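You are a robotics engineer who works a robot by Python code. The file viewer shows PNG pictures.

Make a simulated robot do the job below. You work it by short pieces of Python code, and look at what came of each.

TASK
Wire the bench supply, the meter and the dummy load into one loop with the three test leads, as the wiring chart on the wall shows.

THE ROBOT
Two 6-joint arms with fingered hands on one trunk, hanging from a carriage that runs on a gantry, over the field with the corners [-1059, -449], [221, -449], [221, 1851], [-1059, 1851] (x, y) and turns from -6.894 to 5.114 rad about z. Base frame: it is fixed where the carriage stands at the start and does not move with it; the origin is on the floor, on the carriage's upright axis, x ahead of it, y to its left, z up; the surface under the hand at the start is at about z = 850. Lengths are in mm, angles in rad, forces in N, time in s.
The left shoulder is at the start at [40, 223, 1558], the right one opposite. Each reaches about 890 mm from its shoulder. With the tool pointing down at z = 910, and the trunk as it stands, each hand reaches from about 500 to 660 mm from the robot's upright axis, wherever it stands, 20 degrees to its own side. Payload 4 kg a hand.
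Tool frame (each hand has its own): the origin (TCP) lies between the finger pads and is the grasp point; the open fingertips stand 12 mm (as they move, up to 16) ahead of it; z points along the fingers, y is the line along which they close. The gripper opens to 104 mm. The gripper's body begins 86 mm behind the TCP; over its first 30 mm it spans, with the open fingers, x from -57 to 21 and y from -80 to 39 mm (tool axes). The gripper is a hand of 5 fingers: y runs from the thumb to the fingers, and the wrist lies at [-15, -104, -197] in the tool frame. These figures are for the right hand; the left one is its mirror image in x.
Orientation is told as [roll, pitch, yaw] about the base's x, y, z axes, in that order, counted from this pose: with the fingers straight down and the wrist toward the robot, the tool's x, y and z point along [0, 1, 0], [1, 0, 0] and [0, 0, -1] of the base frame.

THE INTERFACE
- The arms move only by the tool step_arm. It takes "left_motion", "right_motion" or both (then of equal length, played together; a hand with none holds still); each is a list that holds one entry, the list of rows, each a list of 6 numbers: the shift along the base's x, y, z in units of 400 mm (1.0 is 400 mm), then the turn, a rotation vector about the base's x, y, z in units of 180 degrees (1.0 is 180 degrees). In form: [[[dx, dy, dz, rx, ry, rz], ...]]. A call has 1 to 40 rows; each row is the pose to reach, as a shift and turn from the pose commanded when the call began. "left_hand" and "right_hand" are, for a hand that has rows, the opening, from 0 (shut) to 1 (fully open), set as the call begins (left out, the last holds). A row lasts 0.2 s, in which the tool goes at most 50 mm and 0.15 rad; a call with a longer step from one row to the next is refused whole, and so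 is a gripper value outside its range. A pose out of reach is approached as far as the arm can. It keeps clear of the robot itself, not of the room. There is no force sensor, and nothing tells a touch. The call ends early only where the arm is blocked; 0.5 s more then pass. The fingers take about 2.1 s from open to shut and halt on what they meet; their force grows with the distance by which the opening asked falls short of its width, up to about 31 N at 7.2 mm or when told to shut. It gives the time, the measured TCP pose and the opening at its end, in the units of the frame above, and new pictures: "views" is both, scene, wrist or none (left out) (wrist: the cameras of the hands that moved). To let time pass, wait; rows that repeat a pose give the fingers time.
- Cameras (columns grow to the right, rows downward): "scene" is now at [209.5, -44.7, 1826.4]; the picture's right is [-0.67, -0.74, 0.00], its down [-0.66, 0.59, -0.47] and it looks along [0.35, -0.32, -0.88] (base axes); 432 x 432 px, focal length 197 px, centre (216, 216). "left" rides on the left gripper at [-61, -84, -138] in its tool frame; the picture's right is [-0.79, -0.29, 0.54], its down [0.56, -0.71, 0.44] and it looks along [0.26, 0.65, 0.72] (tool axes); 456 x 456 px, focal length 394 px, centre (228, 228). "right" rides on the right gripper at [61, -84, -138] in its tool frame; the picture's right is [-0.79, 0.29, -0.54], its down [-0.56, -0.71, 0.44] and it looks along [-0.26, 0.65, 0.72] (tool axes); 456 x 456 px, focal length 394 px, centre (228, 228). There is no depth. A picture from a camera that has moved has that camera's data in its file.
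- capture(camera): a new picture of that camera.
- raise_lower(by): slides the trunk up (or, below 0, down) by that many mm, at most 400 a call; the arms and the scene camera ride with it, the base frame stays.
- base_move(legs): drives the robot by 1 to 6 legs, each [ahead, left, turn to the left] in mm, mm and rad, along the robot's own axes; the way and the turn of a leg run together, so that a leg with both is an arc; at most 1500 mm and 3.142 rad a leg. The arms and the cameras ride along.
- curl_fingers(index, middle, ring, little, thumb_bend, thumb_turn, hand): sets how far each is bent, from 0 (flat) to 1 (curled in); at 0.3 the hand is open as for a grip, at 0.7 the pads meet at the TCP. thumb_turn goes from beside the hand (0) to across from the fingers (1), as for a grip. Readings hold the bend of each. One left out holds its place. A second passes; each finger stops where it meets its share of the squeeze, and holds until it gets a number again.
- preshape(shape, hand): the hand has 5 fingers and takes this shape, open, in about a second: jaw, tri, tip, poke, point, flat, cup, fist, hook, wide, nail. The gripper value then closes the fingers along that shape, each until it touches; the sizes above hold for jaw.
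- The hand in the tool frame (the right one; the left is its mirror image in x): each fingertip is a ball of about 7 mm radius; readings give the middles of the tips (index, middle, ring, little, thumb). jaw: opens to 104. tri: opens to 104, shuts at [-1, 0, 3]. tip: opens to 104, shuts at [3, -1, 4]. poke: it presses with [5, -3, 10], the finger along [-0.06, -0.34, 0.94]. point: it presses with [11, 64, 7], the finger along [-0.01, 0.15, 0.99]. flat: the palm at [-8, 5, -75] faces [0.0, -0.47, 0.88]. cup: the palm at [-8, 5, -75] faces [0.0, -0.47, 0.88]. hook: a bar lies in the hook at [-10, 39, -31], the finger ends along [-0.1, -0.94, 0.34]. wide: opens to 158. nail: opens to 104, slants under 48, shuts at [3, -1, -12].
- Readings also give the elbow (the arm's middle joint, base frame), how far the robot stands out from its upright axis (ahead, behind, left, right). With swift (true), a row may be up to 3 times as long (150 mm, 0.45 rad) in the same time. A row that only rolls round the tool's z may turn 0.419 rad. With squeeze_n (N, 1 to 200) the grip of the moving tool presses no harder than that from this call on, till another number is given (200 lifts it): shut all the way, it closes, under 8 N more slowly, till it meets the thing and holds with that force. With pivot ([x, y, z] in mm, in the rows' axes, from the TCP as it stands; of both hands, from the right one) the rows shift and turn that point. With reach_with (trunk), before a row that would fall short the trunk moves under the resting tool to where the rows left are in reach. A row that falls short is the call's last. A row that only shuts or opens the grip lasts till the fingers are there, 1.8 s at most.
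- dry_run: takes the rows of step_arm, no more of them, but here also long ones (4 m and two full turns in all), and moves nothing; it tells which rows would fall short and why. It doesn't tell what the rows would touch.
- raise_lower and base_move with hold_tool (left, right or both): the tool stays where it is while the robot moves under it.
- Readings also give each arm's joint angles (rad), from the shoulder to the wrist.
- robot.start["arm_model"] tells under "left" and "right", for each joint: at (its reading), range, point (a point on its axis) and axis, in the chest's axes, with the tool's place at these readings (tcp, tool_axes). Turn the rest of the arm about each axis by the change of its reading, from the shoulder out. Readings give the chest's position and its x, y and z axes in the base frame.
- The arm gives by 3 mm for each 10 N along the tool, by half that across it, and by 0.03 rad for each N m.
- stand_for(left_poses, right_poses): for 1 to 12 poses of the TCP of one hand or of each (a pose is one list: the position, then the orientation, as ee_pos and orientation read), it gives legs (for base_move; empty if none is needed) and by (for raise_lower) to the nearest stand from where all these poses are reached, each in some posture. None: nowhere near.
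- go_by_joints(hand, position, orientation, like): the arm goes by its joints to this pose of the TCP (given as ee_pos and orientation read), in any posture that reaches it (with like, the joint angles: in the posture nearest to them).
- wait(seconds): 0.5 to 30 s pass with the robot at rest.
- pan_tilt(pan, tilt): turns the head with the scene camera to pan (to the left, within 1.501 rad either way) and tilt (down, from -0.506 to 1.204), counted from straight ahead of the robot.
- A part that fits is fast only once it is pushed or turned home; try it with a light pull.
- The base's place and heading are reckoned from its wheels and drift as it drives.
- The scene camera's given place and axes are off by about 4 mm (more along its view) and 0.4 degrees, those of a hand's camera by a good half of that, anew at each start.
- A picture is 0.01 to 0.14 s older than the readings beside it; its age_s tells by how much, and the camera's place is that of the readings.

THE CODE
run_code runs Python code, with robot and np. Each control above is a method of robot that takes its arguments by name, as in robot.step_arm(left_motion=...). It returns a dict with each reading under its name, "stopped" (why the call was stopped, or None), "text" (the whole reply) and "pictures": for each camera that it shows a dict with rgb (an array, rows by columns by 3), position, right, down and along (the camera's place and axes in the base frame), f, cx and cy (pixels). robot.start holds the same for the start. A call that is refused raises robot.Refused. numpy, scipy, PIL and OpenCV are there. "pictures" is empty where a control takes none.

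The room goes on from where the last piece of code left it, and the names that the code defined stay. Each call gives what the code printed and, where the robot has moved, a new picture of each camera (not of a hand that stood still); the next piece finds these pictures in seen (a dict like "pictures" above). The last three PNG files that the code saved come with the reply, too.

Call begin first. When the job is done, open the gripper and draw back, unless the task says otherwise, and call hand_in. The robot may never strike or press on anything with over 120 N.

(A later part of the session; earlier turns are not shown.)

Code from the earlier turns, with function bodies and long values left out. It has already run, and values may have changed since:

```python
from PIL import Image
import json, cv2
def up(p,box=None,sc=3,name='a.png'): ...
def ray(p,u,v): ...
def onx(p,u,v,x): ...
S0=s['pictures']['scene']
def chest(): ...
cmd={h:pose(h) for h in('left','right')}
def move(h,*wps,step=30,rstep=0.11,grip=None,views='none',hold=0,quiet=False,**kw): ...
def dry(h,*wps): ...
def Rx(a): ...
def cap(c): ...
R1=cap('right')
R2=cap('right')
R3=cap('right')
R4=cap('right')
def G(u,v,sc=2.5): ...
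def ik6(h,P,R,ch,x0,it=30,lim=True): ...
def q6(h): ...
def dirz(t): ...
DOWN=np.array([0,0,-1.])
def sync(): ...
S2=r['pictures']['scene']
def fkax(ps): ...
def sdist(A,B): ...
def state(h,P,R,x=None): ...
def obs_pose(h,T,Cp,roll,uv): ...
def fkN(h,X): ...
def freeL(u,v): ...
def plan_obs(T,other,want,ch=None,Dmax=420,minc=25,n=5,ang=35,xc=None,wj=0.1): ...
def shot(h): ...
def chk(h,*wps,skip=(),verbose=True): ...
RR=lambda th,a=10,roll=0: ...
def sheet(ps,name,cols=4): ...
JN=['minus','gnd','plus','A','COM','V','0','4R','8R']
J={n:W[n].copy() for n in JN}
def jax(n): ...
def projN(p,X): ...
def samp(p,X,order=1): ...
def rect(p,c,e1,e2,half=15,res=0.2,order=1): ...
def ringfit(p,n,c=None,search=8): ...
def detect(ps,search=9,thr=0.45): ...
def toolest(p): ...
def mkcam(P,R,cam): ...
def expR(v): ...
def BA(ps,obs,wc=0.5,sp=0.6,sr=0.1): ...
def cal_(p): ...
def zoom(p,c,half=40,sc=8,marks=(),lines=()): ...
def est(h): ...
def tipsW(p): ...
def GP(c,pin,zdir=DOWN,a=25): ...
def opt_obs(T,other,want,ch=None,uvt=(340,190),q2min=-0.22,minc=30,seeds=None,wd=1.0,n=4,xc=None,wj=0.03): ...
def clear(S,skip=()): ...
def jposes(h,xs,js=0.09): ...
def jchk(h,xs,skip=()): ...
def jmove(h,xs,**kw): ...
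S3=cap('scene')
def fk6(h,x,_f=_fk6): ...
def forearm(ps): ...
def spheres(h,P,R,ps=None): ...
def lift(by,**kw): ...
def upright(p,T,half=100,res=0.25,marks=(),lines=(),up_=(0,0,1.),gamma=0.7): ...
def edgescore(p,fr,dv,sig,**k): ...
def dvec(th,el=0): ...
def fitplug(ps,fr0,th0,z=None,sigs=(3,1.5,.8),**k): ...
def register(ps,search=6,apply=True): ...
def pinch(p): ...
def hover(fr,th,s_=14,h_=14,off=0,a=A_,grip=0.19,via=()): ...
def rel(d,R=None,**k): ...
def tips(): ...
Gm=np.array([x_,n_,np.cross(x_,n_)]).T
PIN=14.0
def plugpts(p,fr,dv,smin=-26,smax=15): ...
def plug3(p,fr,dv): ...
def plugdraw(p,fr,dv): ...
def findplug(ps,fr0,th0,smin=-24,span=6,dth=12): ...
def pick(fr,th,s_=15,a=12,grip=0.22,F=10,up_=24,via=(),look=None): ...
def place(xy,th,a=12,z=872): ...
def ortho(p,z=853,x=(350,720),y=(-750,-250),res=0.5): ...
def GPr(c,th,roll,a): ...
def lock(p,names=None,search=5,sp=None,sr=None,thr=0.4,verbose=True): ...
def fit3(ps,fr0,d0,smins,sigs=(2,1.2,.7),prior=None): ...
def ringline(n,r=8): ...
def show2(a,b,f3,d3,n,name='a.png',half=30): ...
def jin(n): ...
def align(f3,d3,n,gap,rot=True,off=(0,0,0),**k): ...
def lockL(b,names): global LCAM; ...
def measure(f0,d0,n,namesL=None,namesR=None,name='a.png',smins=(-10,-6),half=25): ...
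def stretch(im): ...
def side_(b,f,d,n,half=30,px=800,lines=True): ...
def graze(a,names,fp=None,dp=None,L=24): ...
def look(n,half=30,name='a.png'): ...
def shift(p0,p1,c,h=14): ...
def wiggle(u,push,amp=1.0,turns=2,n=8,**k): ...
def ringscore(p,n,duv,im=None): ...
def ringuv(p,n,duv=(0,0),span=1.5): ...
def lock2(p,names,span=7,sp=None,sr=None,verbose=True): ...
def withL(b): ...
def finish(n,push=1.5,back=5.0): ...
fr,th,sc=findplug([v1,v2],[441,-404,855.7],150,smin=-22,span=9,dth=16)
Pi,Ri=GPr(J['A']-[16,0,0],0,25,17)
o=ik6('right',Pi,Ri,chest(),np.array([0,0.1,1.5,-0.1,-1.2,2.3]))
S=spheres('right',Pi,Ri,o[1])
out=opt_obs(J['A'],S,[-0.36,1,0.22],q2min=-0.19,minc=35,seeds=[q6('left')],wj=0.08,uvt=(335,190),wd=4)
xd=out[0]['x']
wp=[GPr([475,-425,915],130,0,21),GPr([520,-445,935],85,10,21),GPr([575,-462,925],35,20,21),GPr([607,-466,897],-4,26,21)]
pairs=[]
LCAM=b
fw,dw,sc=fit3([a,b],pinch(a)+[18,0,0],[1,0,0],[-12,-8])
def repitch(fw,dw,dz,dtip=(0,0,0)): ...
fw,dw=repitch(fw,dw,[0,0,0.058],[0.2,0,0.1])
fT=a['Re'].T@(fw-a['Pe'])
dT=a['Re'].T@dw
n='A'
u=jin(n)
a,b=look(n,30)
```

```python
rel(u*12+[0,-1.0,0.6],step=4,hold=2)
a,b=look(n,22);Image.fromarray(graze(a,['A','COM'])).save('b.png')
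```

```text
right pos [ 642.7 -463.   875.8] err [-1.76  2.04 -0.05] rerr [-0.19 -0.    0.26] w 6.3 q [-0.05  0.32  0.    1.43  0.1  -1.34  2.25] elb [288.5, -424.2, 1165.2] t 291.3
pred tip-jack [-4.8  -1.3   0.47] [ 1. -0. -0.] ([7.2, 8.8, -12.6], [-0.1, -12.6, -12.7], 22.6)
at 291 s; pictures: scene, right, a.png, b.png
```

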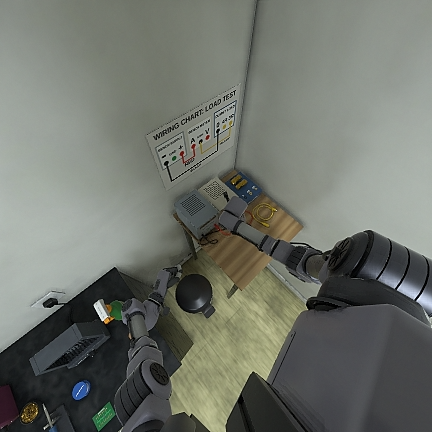

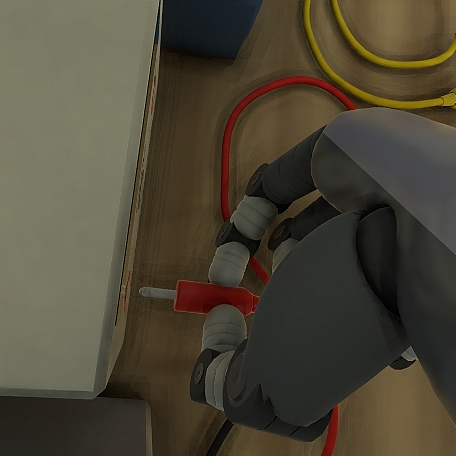

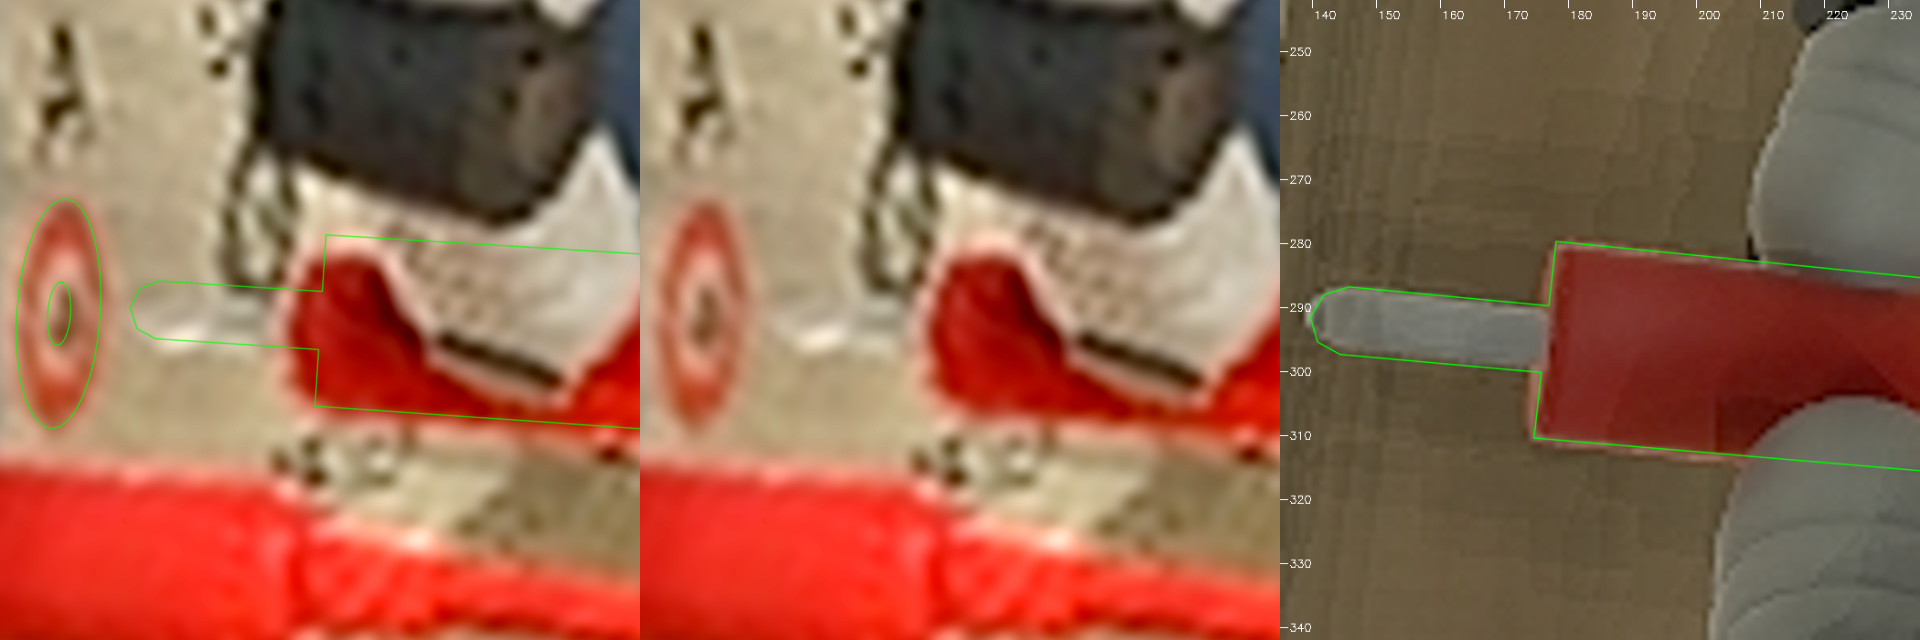

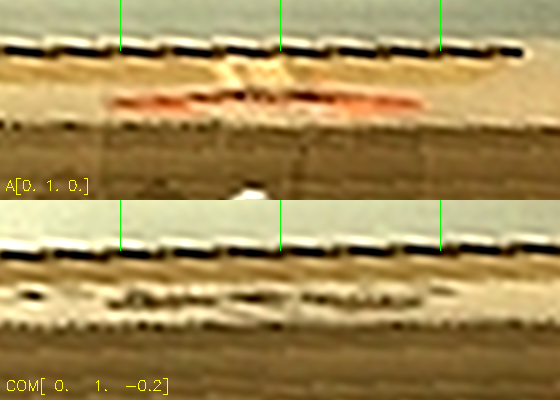

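```python
rel(u*2.5+[0,0.6,0.1],step=2,hold=1,quiet=True);rel(u*8,step=1.5,hold=2)
a,b=look(n,22)
```

```text
right pos [ 653.1 -463.8  875.5] err [-1.86  0.65 -0.45] rerr [-0.19 -0.    0.2 ] w 5.6 q [-0.02  0.31  0.    1.4   0.09 -1.34  2.24] elb [296.0, -420.1, 1168.2] t 294.1
pred tip-jack [ 5.15 -0.91  0.38] [ 1. -0. -0.] ([7.2, 8.8, -12.6], [0.1, -11.8, -12.9], 21.8)
at 294 s; pictures: scene, right, a.png
```

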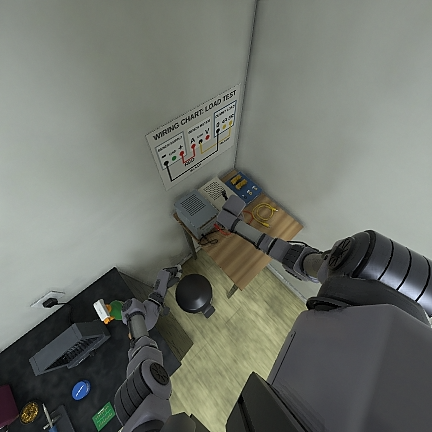

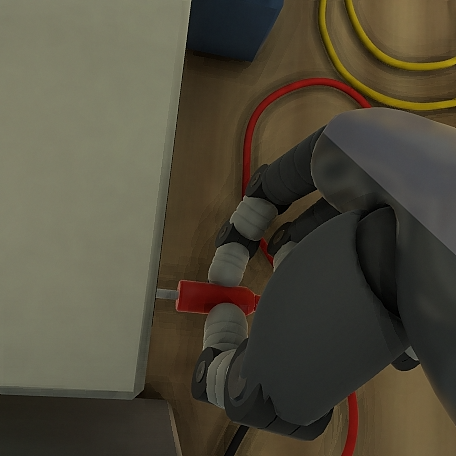

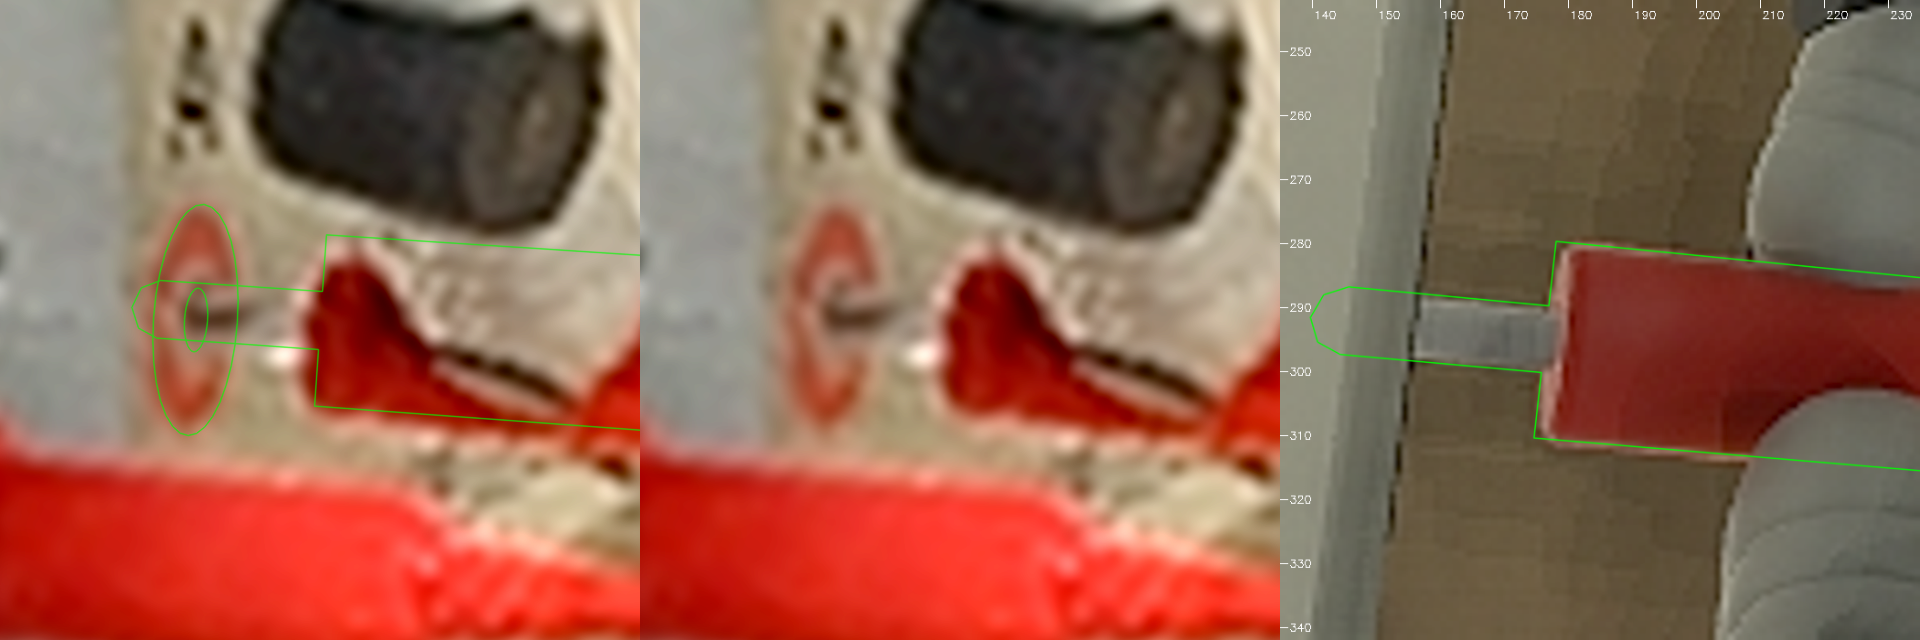

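```python
rel([0,0.3,0],grip=0,squeeze_n=14,hold=0,quiet=True)
wiggle(u,6,0.9,turns=2)
a,b=look(n,22,'b.png')
wiggle(u,6.5,1.0,turns=3)
a,b=look(n,22)
regs={'supply':(315,165),'meter':(368,162),'load':(388,190),'leg':(275,330)}
for k,c in regs.items():print(k,shift(LCAM,b,c,10))
```

```text
right pos [ 657.3 -463.5  875.3] err [-3.66  0.66 -0.65] rerr [-0.17  0.04 -0.06] w 4.9 q [-0.    0.31  0.    1.38  0.09 -1.34  2.23] elb [304.9, -417.5, 1163.1] t 298.7
pred tip-jack [ 9.68 -1.36 -0.  ] [ 1. -0. -0.] ([6.9, 7.2, -11.2], [0.5, -12.0, -14.1], 20.4)
right pos [ 662.5 -463.2  874.9] err [-4.96  0.96 -1.05] rerr [-0.1   0.23  0.11] w 4.9 q [ 0.02  0.31  0.    1.36  0.09 -1.34  2.23] elb [306.3, -415.7, 1166.5] t 304.2
pred tip-jack [15.3  -0.58 -0.08] [ 1. -0. -0.] ([6.9, 7.2, -11.2], [0.5, -12.0, -14.1], 20.4)
supply (array([-1.04, -0.75]), 0.97)
meter None
load None
leg (array([-0.15, -0.84]), 0.98)
at 304 s; pictures: scene, right, b.png, a.png
```

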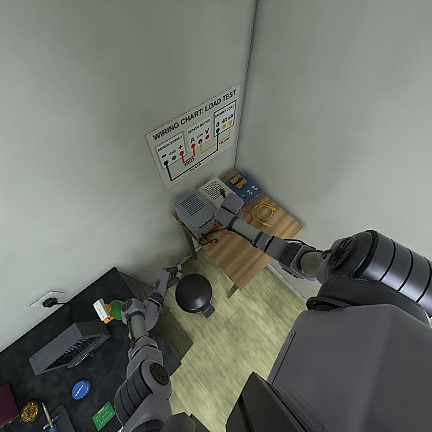

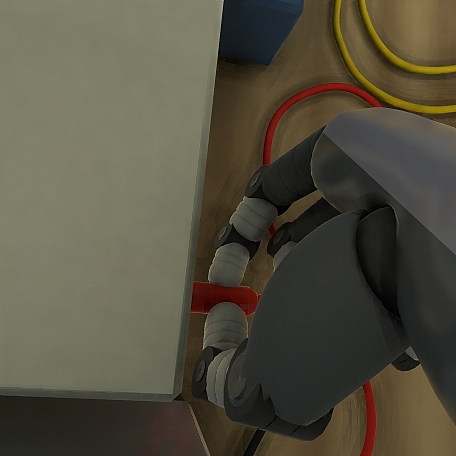

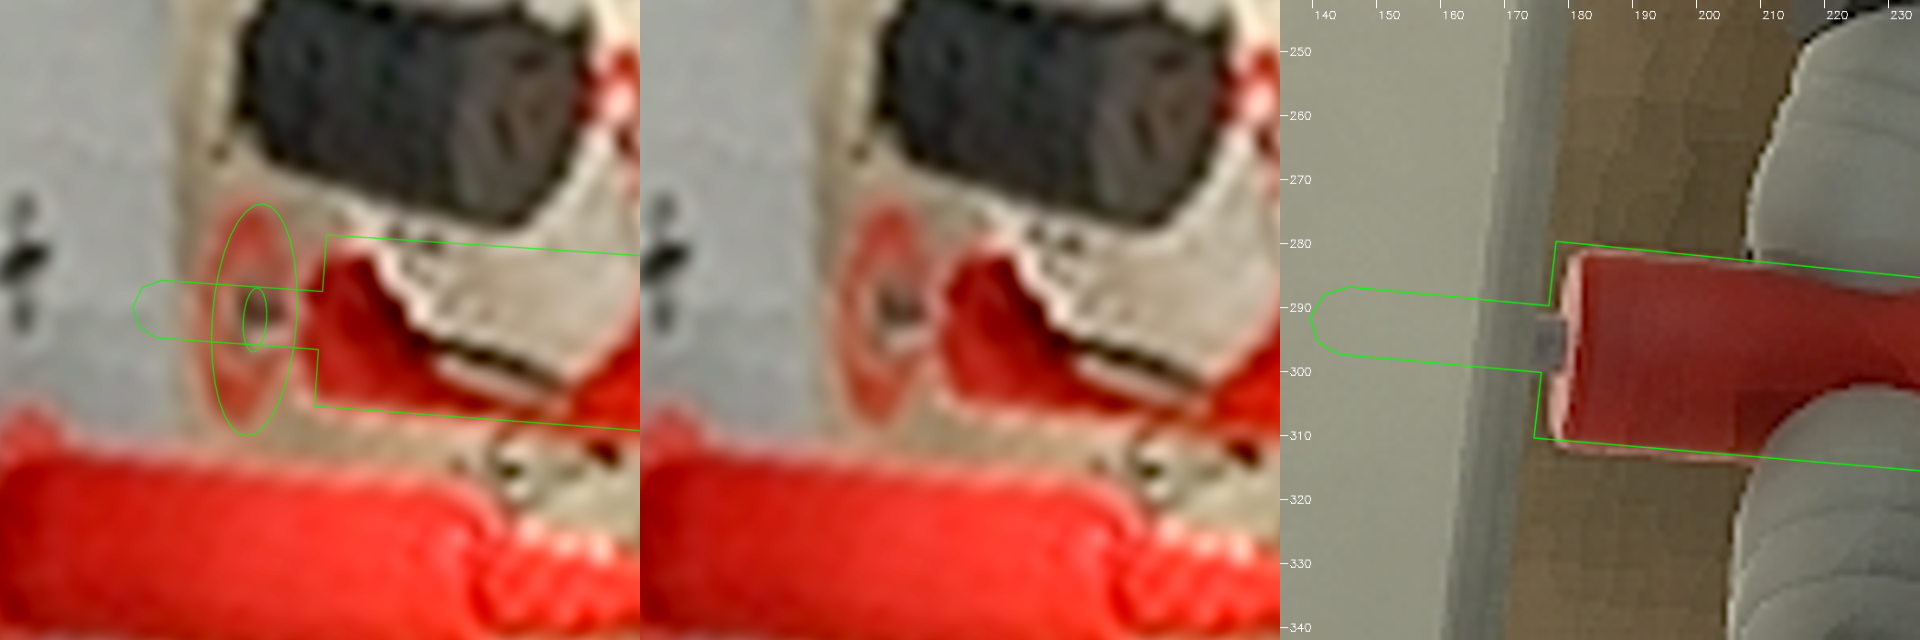

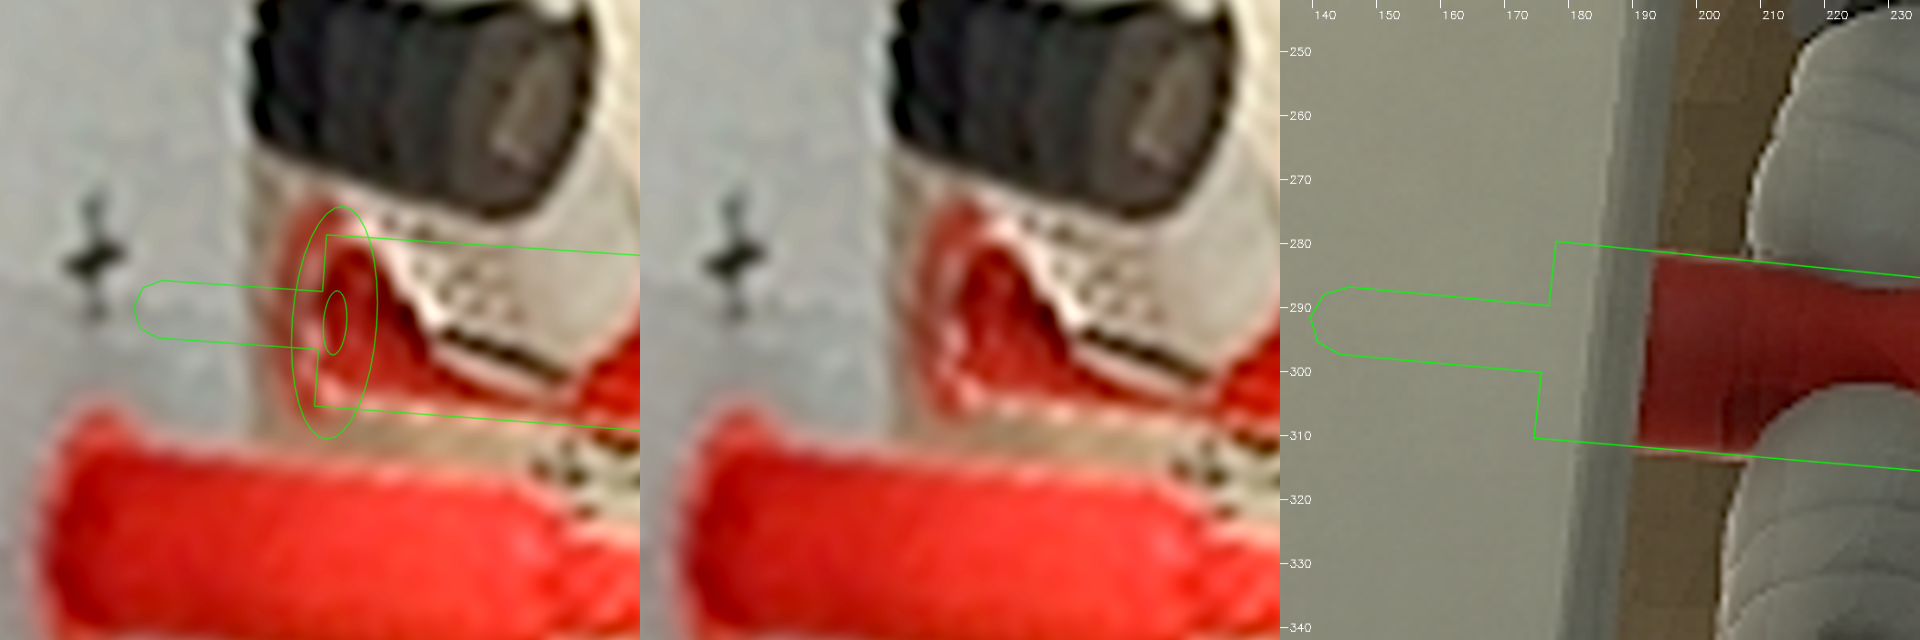

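```python
wiggle(u,3,1.0,turns=2)
a,b=look(n,22)
```

```text
right pos [ 665.3 -463.5  876.2] err [-5.16  0.66  0.25] rerr [-0.19  0.16  0.17] w 5.0 q [ 0.02  0.31  0.    1.35  0.09 -1.33  2.23] elb [309.7, -414.4, 1168.8] t 308.1
pred tip-jack [18.17 -0.8   0.54] [ 1. -0. -0.] ([6.9, 7.2, -11.2], [0.5, -12.0, -14.1], 20.4)
at 308 s; pictures: scene, a.png
```

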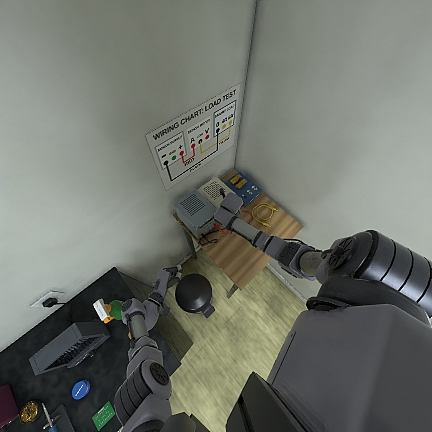

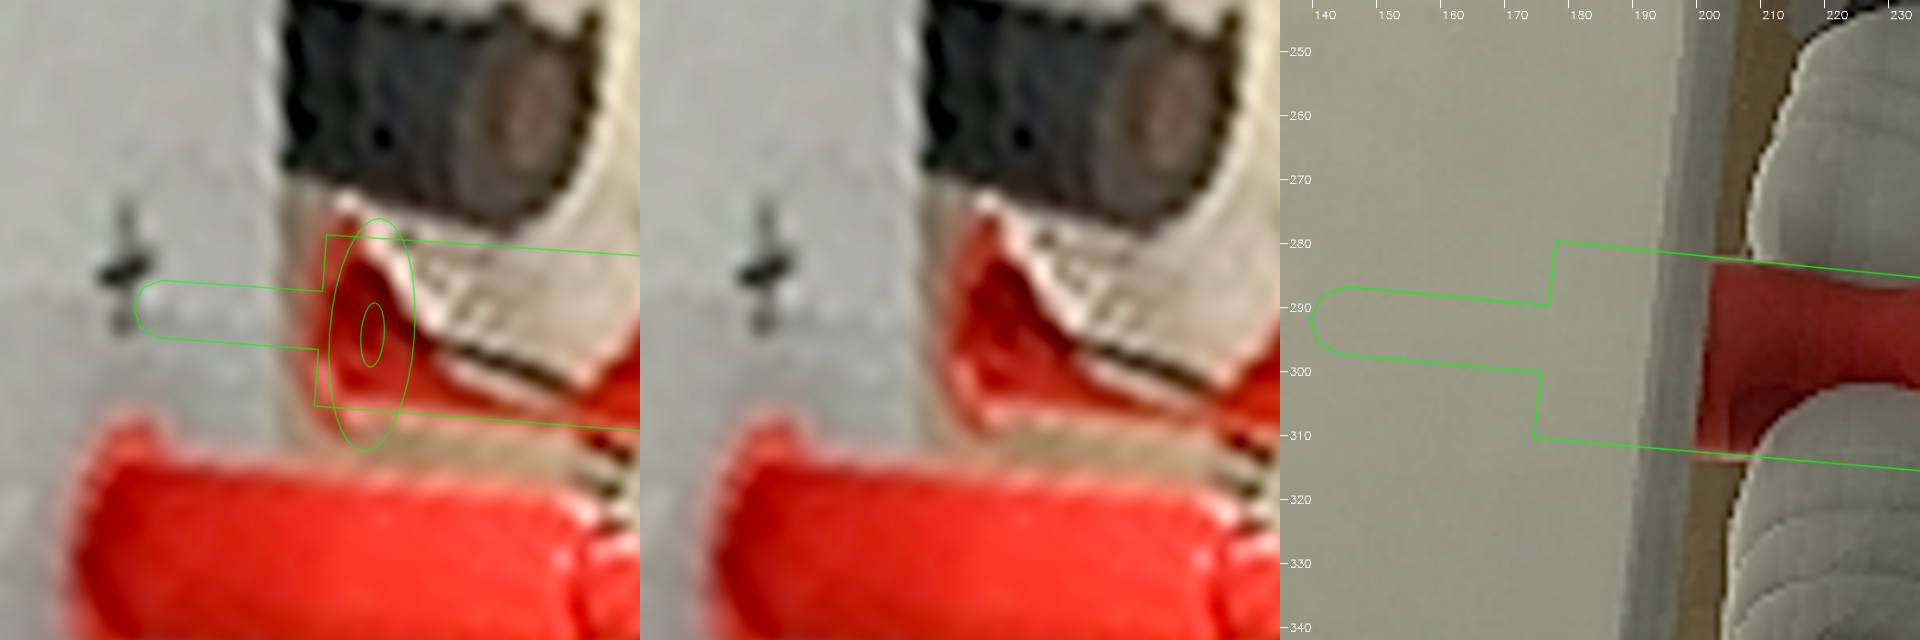

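```python
def finish(n,push=1.5,back=5.0,g=0.21):
    u=jin(n);wiggle(u,push,0.7,turns=1)
    rel(-u*back,step=1.5,hold=1)
    rel([0,0,0],grip=g,hold=3,quiet=True)
    ud=-cmd['right'][1]@Gm[:,2];rel(ud*22,step=5,quiet=True)
finish('A',1.5,6.0)
rel([-25,0,12],step=10,hold=1)
a=lock2(cal_(shot('right')),['COM','V'],span=3);b=lock2(withL(shot('left')),['gnd'],span=1,sp=.7,sr=.07)
show2(a,b,J['A'],u,'A','b.png',35)
W1=GPr([560,-470,990],25,15,15);W2=GP([520,-560,1010],dirz(60),DOWN,-5)
chk('right',W1,W2)
move('right',W1,hold=1);o1=cal_(shot('right'))
move('right',W2,hold=1);o2=cal_(shot('right'))
Image.fromarray(ortho(o1)).save('a.png');Image.fromarray(ortho(o2)).save('c.png')
```

```text
right pos [ 665.6 -463.4  876.1] err [-6.36  0.77  0.15] rerr [-0.2   0.27 -0.01] w 5.5 q [ 0.03  0.31  0.    1.35  0.09 -1.34  2.23] elb [311.2, -412.1, 1164.9] t 310.4
right pos [ 662.5 -463.1  875.5] err [-3.46  1.06 -0.45] rerr [-0.15  0.09  0.14] w 4.8 q [ 0.02  0.31  0.    1.36  0.09 -1.33  2.23] elb [306.5, -415.7, 1164.8] t 311.5
right pos [ 634.8 -473.4  907.2] err [ 1.42 -0.85  0.38] rerr [-0.22 -0.1   0.09] w 23.0 q [-0.12  0.38  0.    1.59  0.15 -1.43  2.28] elb [270.9, -444.3, 1170.2] t 316.1
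lock2 right [-0.19  0.69 -0.52  0.02  0.01  0.02] [('COM', 65, [0.0, -0.0]), ('V', 46, [-0.0, 0.1])]
lock2 left [ 0.18  0.04  0.15 -0.01 -0.01  0.01] [('gnd', 21, [-0.0, -0.0])]
chk (41.355, 'supply', 3) margin 0.38 other 265 q2min 0.39 [-0.77  0.79  2.04 -0.16 -1.17  1.61]
right pos [ 558.1 -466.2  977.7] err [0.12 1.26 0.99] rerr [-0.28 -0.07  0.44] w 23.0 q [-0.43  0.46  0.    2.03  0.03 -1.48  1.89] elb [182.7, -490.9, 1200.1] t 317.7
right pos [ 518.3 -562.8  999.7] err [0.65 2.06 2.27] rerr [-0.19 -0.13  0.32] w 23.0 q [-0.77  0.78  0.    2.05 -0.17 -1.18  1.6 ] elb [157.8, -586.8, 1296.1] t 320.0
at 320 s; pictures: scene, right, b.png, a.png, c.png
```

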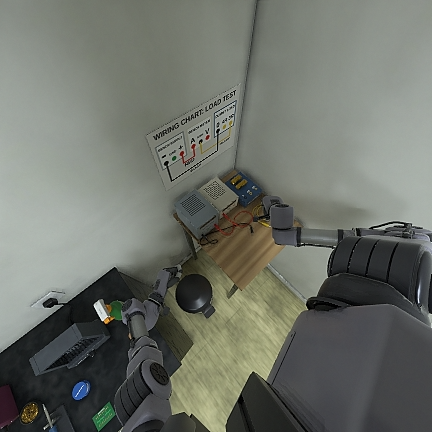

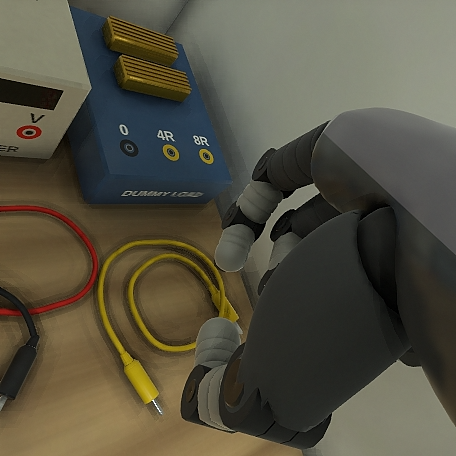

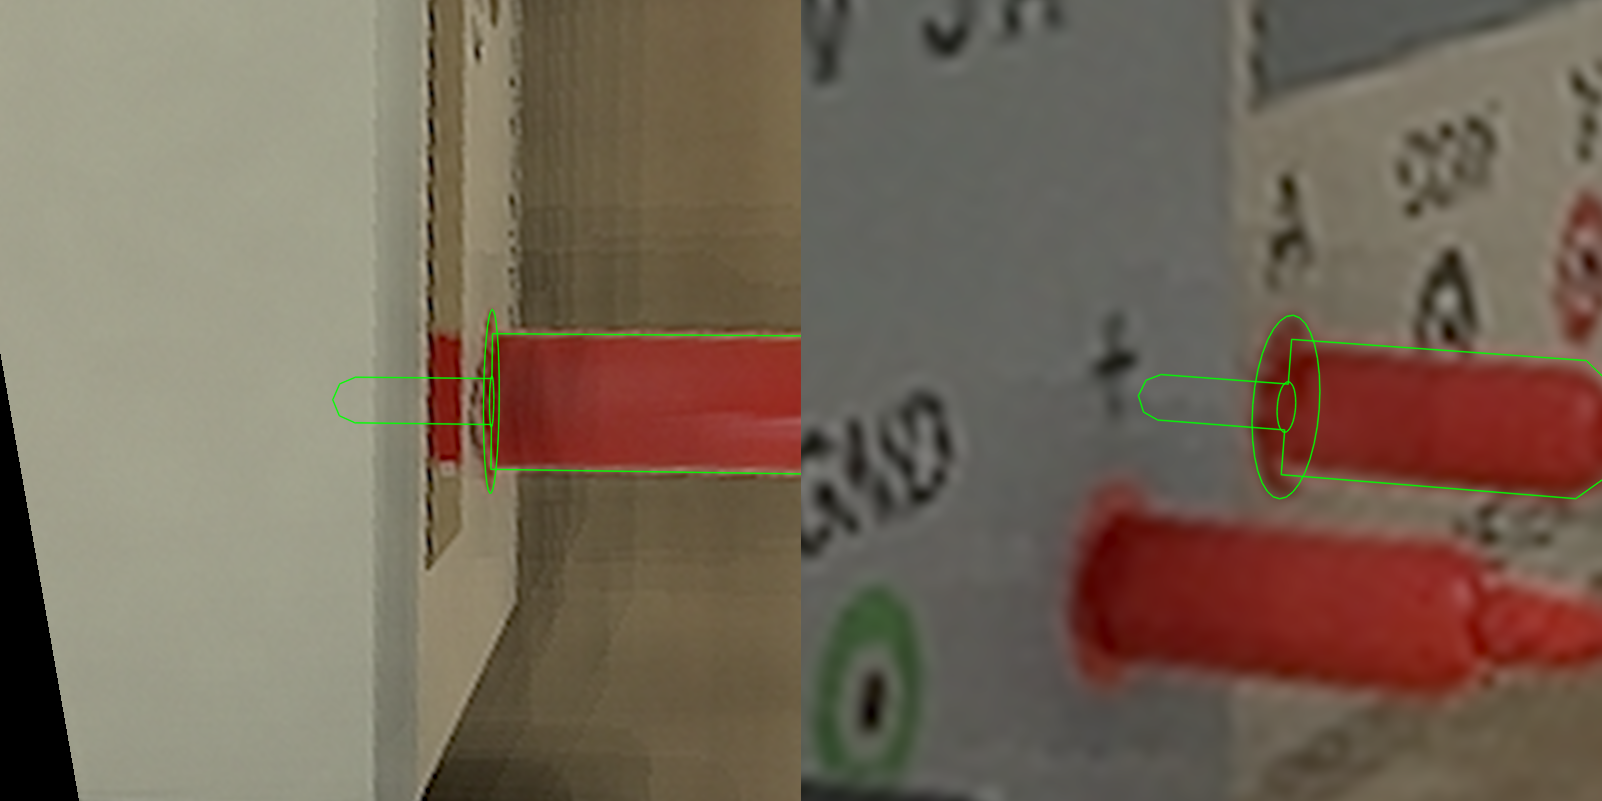

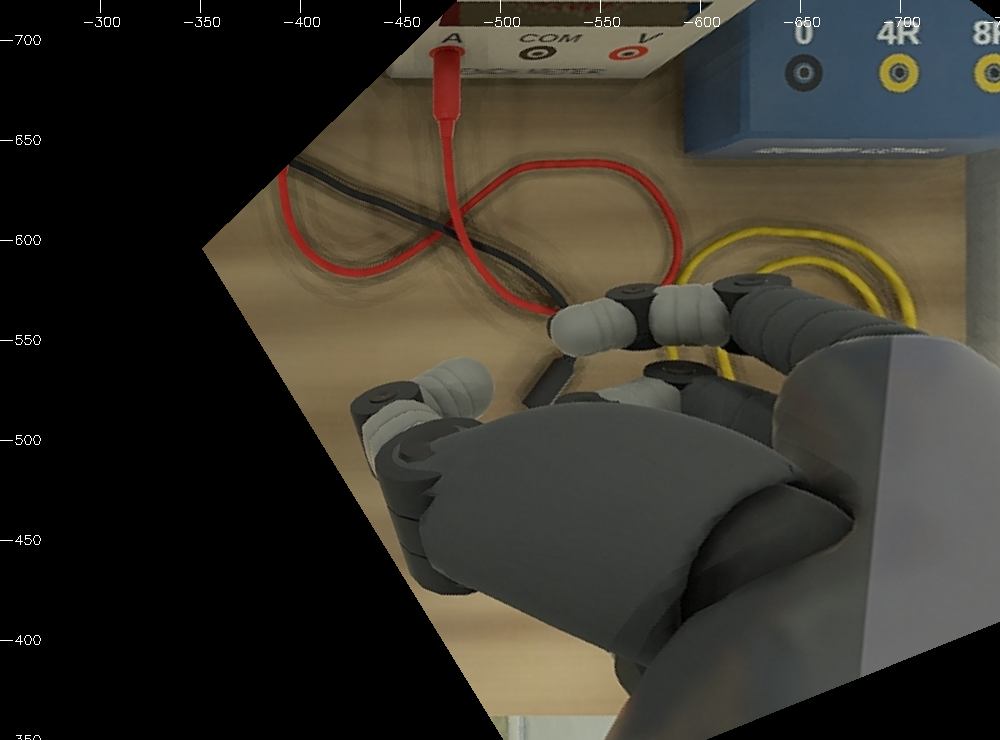

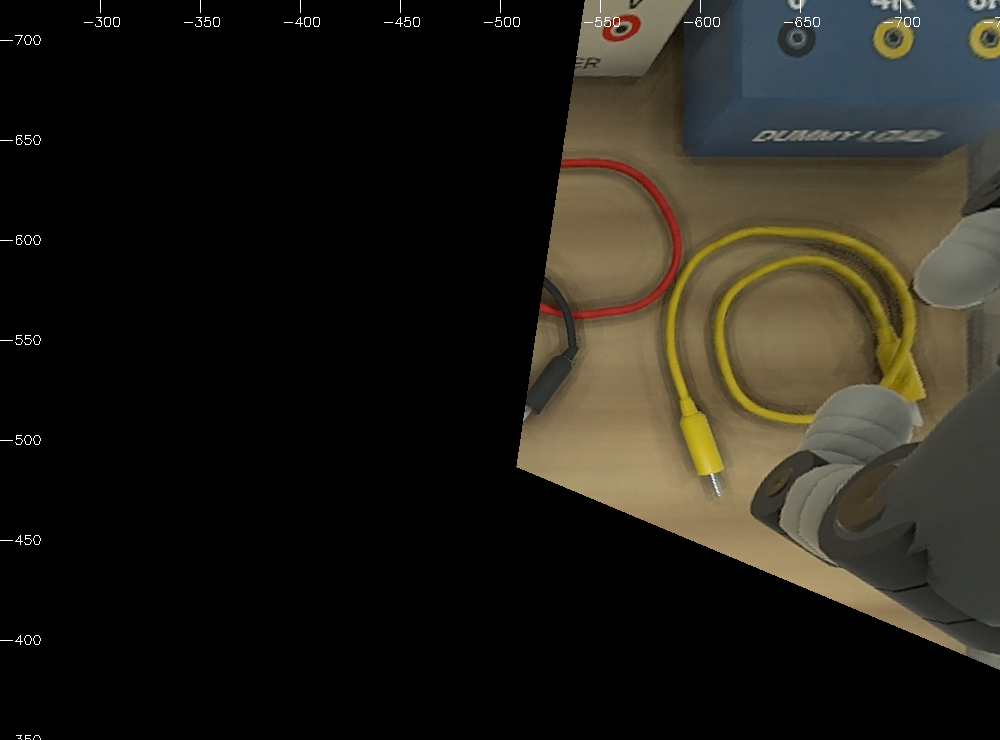

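```python
A=[];B=[]
for p,pts in[(R1,[(325,0),(277,118)]),(R4,[(615,0),(505,170)]),(R2,[(975,0),(560,820)]),(R3,[(1030,0),(730,293)])]:
    for uv in pts:
        o,d=ray(p,*G(*uv));nn=np.array([-d[1],d[0]]);nn/=np.linalg.norm(nn);A.append(nn);B.append(nn@o[:2])
A=np.array(A);B=np.array(B);x=np.linalg.lstsq(A,B,rcond=None)[0];print(x,A@x-B)
for p,pts in[(S0,[(236,30),(227,158)]),(S2,[(268,15),(242,160)]),(S3,[(255,20),(238,160)])]:
    for uv in pts: print(onx(p,*uv,877))
fr,th,sc=findplug([o2],[484,-604,855.7],198,smin=-24,span=6,dth=8);print(fr,th,sc)
for a_ in(10,21):
    P,R=GP(fr-17*dirz(th),dirz(th),DOWN,a_);o,S=state('right',P,R,np.array([-0.2,0.7,1.1,1.6,-1.4,-1.5]));print(o and (o[0],o[2],o[1][4]),clear(S,('table',)))
P,R=GP(fr-15*dirz(th),dirz(th+180),DOWN,0);o,S=state('right',P,R,np.array([-0.2,0.4,1.5,0,-1.4,2]));print(o and (o[0],o[2],o[1][4]),clear(S,('table',)))
```

```text
[ 898.65 -761.12] [-0.68  0.86 -2.88 -0.92  0.11  3.95 -0.65  0.2 ]
[ 877.   -746.64 1503.25]
[ 877.   -744.47  847.7 ]
[ 877.   -741.18 1495.52]
[ 877.   -731.51  867.91]
[ 877.   -743.27 1494.4 ]
[ 877.   -756.11  890.66]
[ 484.96 -604.29  855.7 ] 201.6992155535811 1.60665999247167
(array([ 0.21,  0.68,  0.59,  1.22, -1.53, -2.22]), np.float64(0.4784253148015447), array([ 564.59, -688.55, 1036.51])) (-1.144, 'wally', 5)
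None (11.419, 'wally', 5)
(array([-0.4 ,  0.4 ,  1.4 , -0.3 , -1.13,  1.93]), np.float64(0.7567857211334533), array([ 464.53, -496.38, 1038.23])) (77.889, 'wally', 0)
at 320 s; pictures: none, as the robot has not moved
```

```python
def pick_rev(fr,th,s_=12,grip=0.22,F=8,up_=20,a=0,via=(),dth=0):
    dv=dirz(th);c=fr-s_*dv;c[2]=874;g=lambda c:GP(c,dirz(th+180+dth),DOWN,a)
    move('right',*via,g(c+[0,0,25]),grip=grip,quiet=True);move('right',g(c),step=10,hold=2)
    p=cal_(shot('right'));e=pinch(p)-c;print('err',e)
    Image.fromarray(zoom(p,(215,300),80,5,lines=plugdraw(p,fr,dv))).save('a.png');return p,e
c=fr-10*dirz(th);chk('right',GP(c+[0,0,60],dirz(th+180),DOWN,0),GP(c,dirz(th+180),DOWN,0),skip=('table',))
p,e=pick_rev(fr,th,s_=10)
```

```text
chk (76.04, 'wally', 0) margin 0.43 other 313 q2min 0.41 [-0.41  0.41  1.4  -0.3  -1.13  1.94]
right pos [ 488.1 -599.5  861.1] err [-2.33  3.04  0.1 ] rerr [0.07 0.05 0.07] w 23.0 q [-0.45  0.43  0.    1.49 -0.27 -1.19  1.93] elb [177.7, -486.1, 1200.4] t 323.1
err [-1.24  0.86  0.  ]
at 323 s; pictures: scene, right, a.png
```

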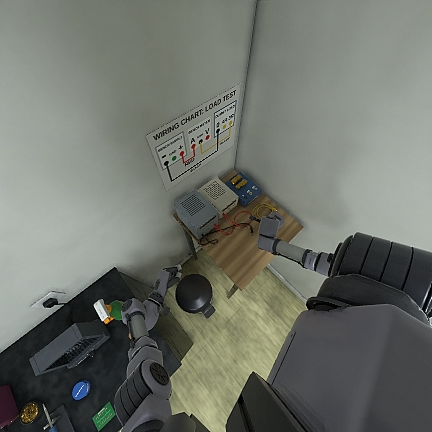

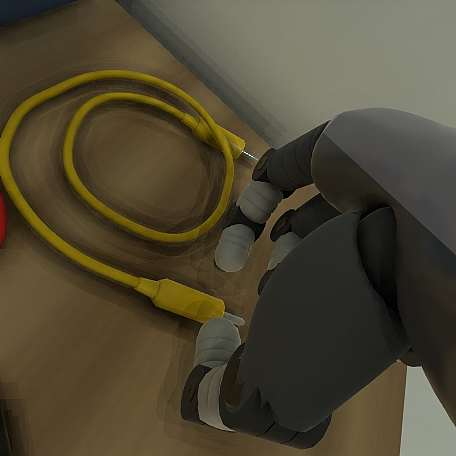

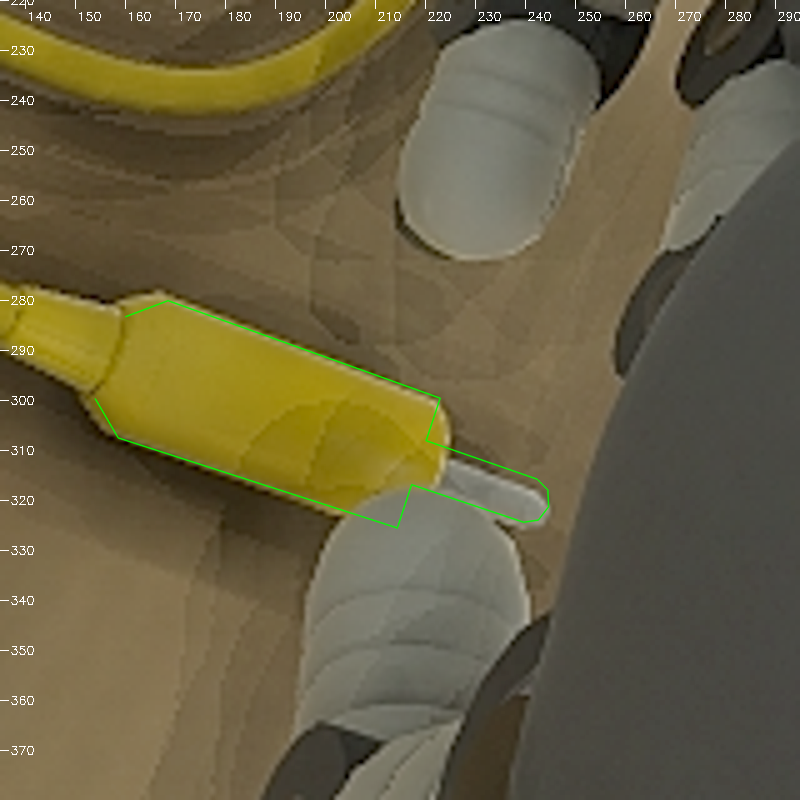

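```python
def grab(p,dxy,F=8,up_=20):
    z=pinch(p)[2]
    rel([dxy[0],dxy[1],-10],step=4,quiet=True);rel([0,0,857.8-(z-10)],step=1.5,hold=2)
    rel([0,0,0],grip=0,squeeze_n=5,hold=1,quiet=True);print('shut',tips())
    rel([0,0,up_],step=8,hold=0,quiet=True);rel([0,0,0],grip=0,squeeze_n=F,hold=2);print('up',tips())
grab(p,-e-1.5*dirz(th),F=9,up_=25)
q1=cal_(shot('right'))
w1=GP([445,-555,900],dirz(5),DOWN,0)
chk('right',w1,skip=('table',));move('right',w1,step=12,rstep=.07,hold=1);print(tips())
q2=cal_(shot('right'));sheet([q1,q2],'a.png',2)
```

```text
right pos [ 492.9 -600.9  845.8] err [-0.17  1.95  1.  ] rerr [0.07 0.05 0.07] w 23.0 q [-0.41  0.41  0.    1.41 -0.3  -1.14  1.93] elb [186.3, -473.4, 1190.2] t 325.5
shut ([7.7, 7.7, -12.0], [0.4, -12.7, -14.4], 21.8)
right pos [ 490.7 -600.   871.5] err [-2.37  2.85  1.7 ] rerr [0.07 0.05 0.07] w 6.8 q [-0.46  0.45  0.    1.53 -0.26 -1.22  1.93] elb [177.2, -487.7, 1201.7] t 329.6
up ([7.7, 7.7, -12.0], [-1.0, -12.2, -14.2], 21.8)
chk (92.921, 'wally', 0) margin 0.51 other 286 q2min 0.34 [-0.51  0.34  1.7  -0.28 -1.49  2.13]
right pos [ 439.4 -555.8  888. ] err [-1.38 -0.03  1.  ] rerr [-0.23  0.25  0.21] w 6.7 q [-0.51  0.34  0.    1.7  -0.29 -1.49  2.12] elb [144.4, -462.1, 1194.1] t 331.7
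([7.7, 7.7, -12.0], [-1.0, -12.2, -14.2], 21.8)
at 332 s; pictures: scene, right, a.png
```

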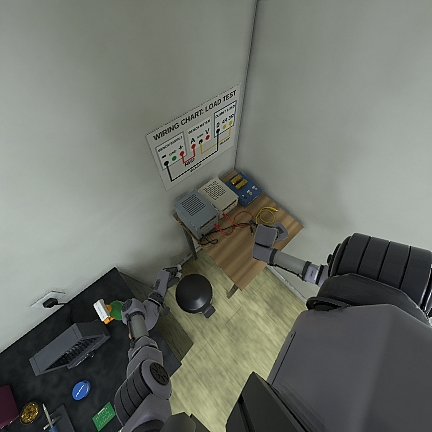

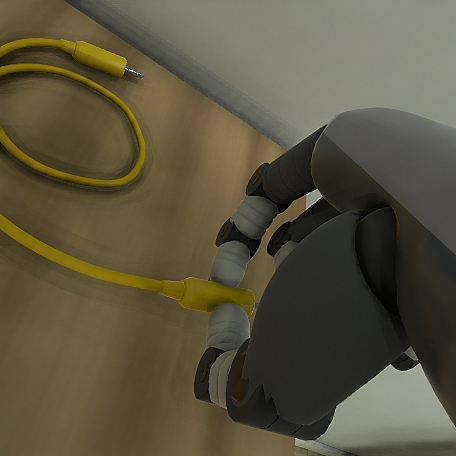

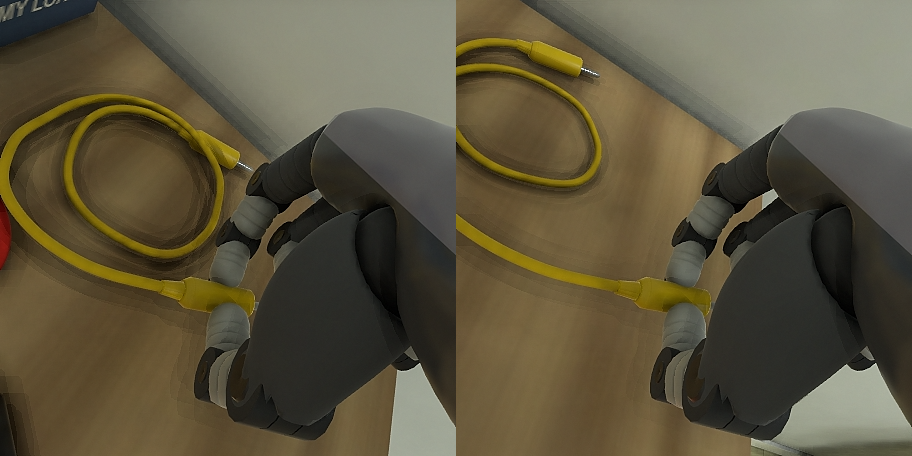

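```python
w2=GP([400,-480,895],dirz(-15),DOWN,0);w3=GP([395,-400,890],dirz(-25),Rx(15)@DOWN,0)
chk('right',w2,w3,skip=('table',));dry('right',w2,w3)
move('right',w2,step=12,rstep=.07,hold=1);print(tips());q1=cal_(shot('right'))
S4=cap('scene');up(S4,(190,180,310,290),8,'b.png')
Image.fromarray(ortho(q1)).save('a.png')
```

```text
chk (143.443, 'supply', 6) margin 0.28 other 227 q2min 0.0 [-0.49  0.    1.84 -0.23 -1.72  2.45]
every row is in reach
right fingertips at the last pose, as now bent (base frame): [[391.0, -408.0, 888.0], [379.0, -399.0, 937.0], [367.0, -387.0, 945.0], [356.0, -377.0, 950.0], [397.0, -388.0, 894.0]]
right pos [ 396.7 -479.6  884. ] err [ 0.92 -0.32  2.  ] rerr [-0.21  0.04  0.1 ] w 6.6 q [-0.47  0.11  0.    1.73 -0.38 -1.72  2.34] elb [133.7, -387.0, 1172.3] t 333.8
([7.7, 7.7, -12.0], [0.2, -12.3, -13.7], 21.4)
at 334 s; pictures: scene, right, b.png, a.png
```

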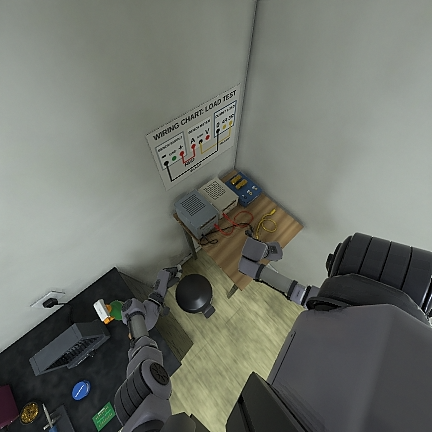

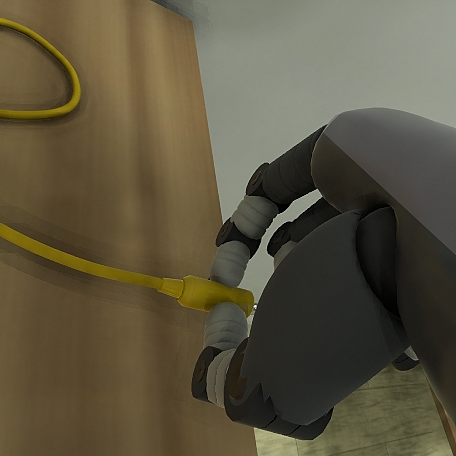

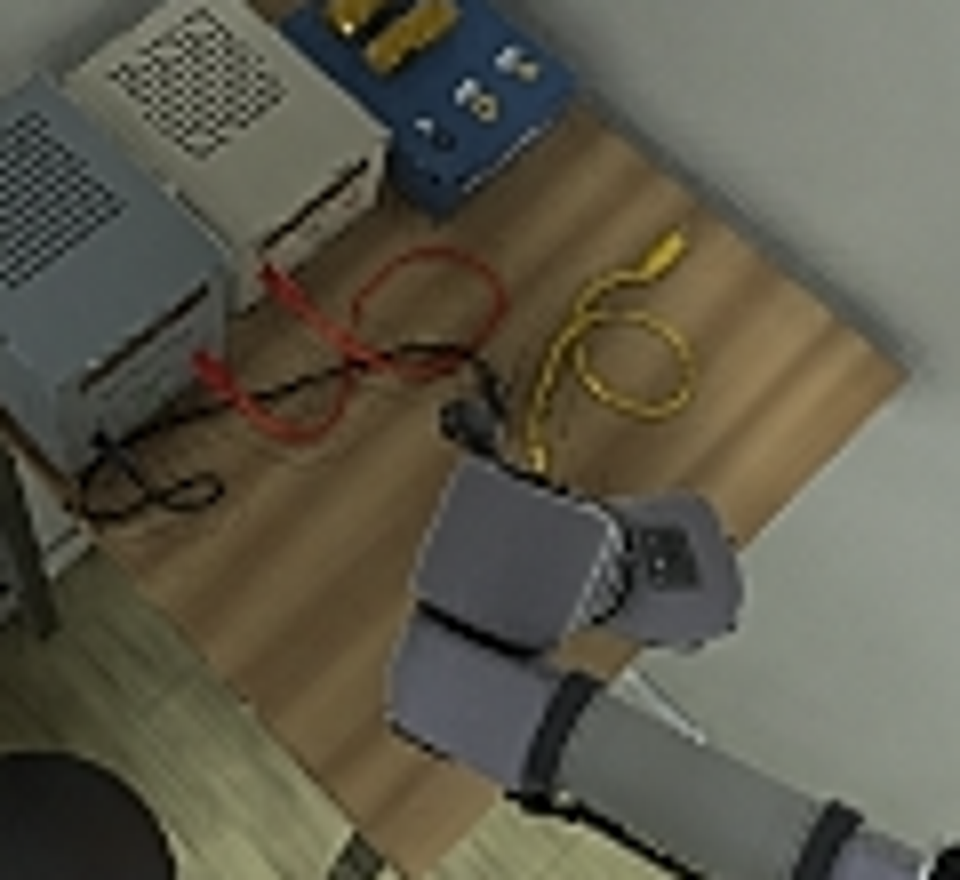

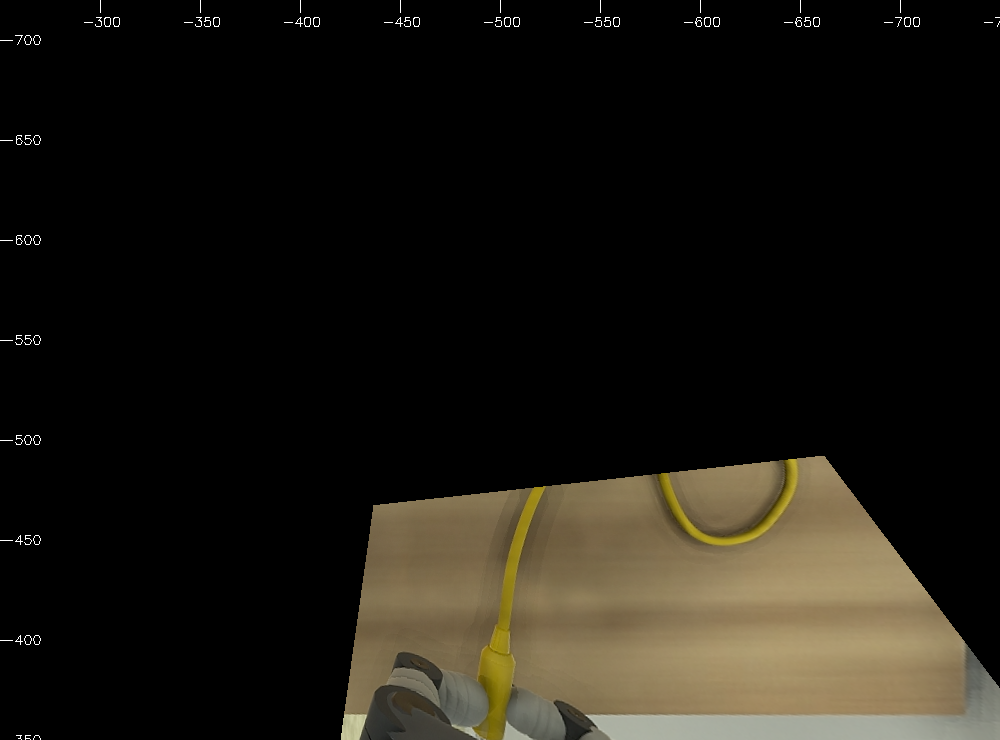

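```python
w3=GP([395,-365,888],dirz(-28),Rx(22)@DOWN,0)
chk('right',w3,skip=('table',));dry('right',w3)
move('right',w3,step=12,rstep=.07,hold=1);print(tips())
S4=cap('scene');up(S4,(190,180,310,290),8,'b.png')
for nme,uv in[]:pass
```

```text
chk (156.985, 'supply', 6) margin 0.28 other 224 q2min -0.06 [-0.5  -0.06  1.88 -0.2  -1.68  2.47]
every row is in reach
right fingertips at the last pose, as now bent (base frame): [[391.0, -372.0, 885.0], [377.0, -367.0, 934.0], [365.0, -356.0, 943.0], [354.0, -345.0, 948.0], [398.0, -354.0, 893.0]]
right pos [ 392.2 -358.2  877.4] err [-0.91  1.27  1.77] rerr [-0.13 -0.21  0.07] w 6.6 q [-0.5  -0.06  0.    1.88 -0.2  -1.68  2.47] elb [112.0, -327.0, 1174.3] t 336.6
([7.7, 7.7, -12.0], [0.2, -12.3, -13.7], 21.4)
at 337 s; pictures: scene, right, b.png
```

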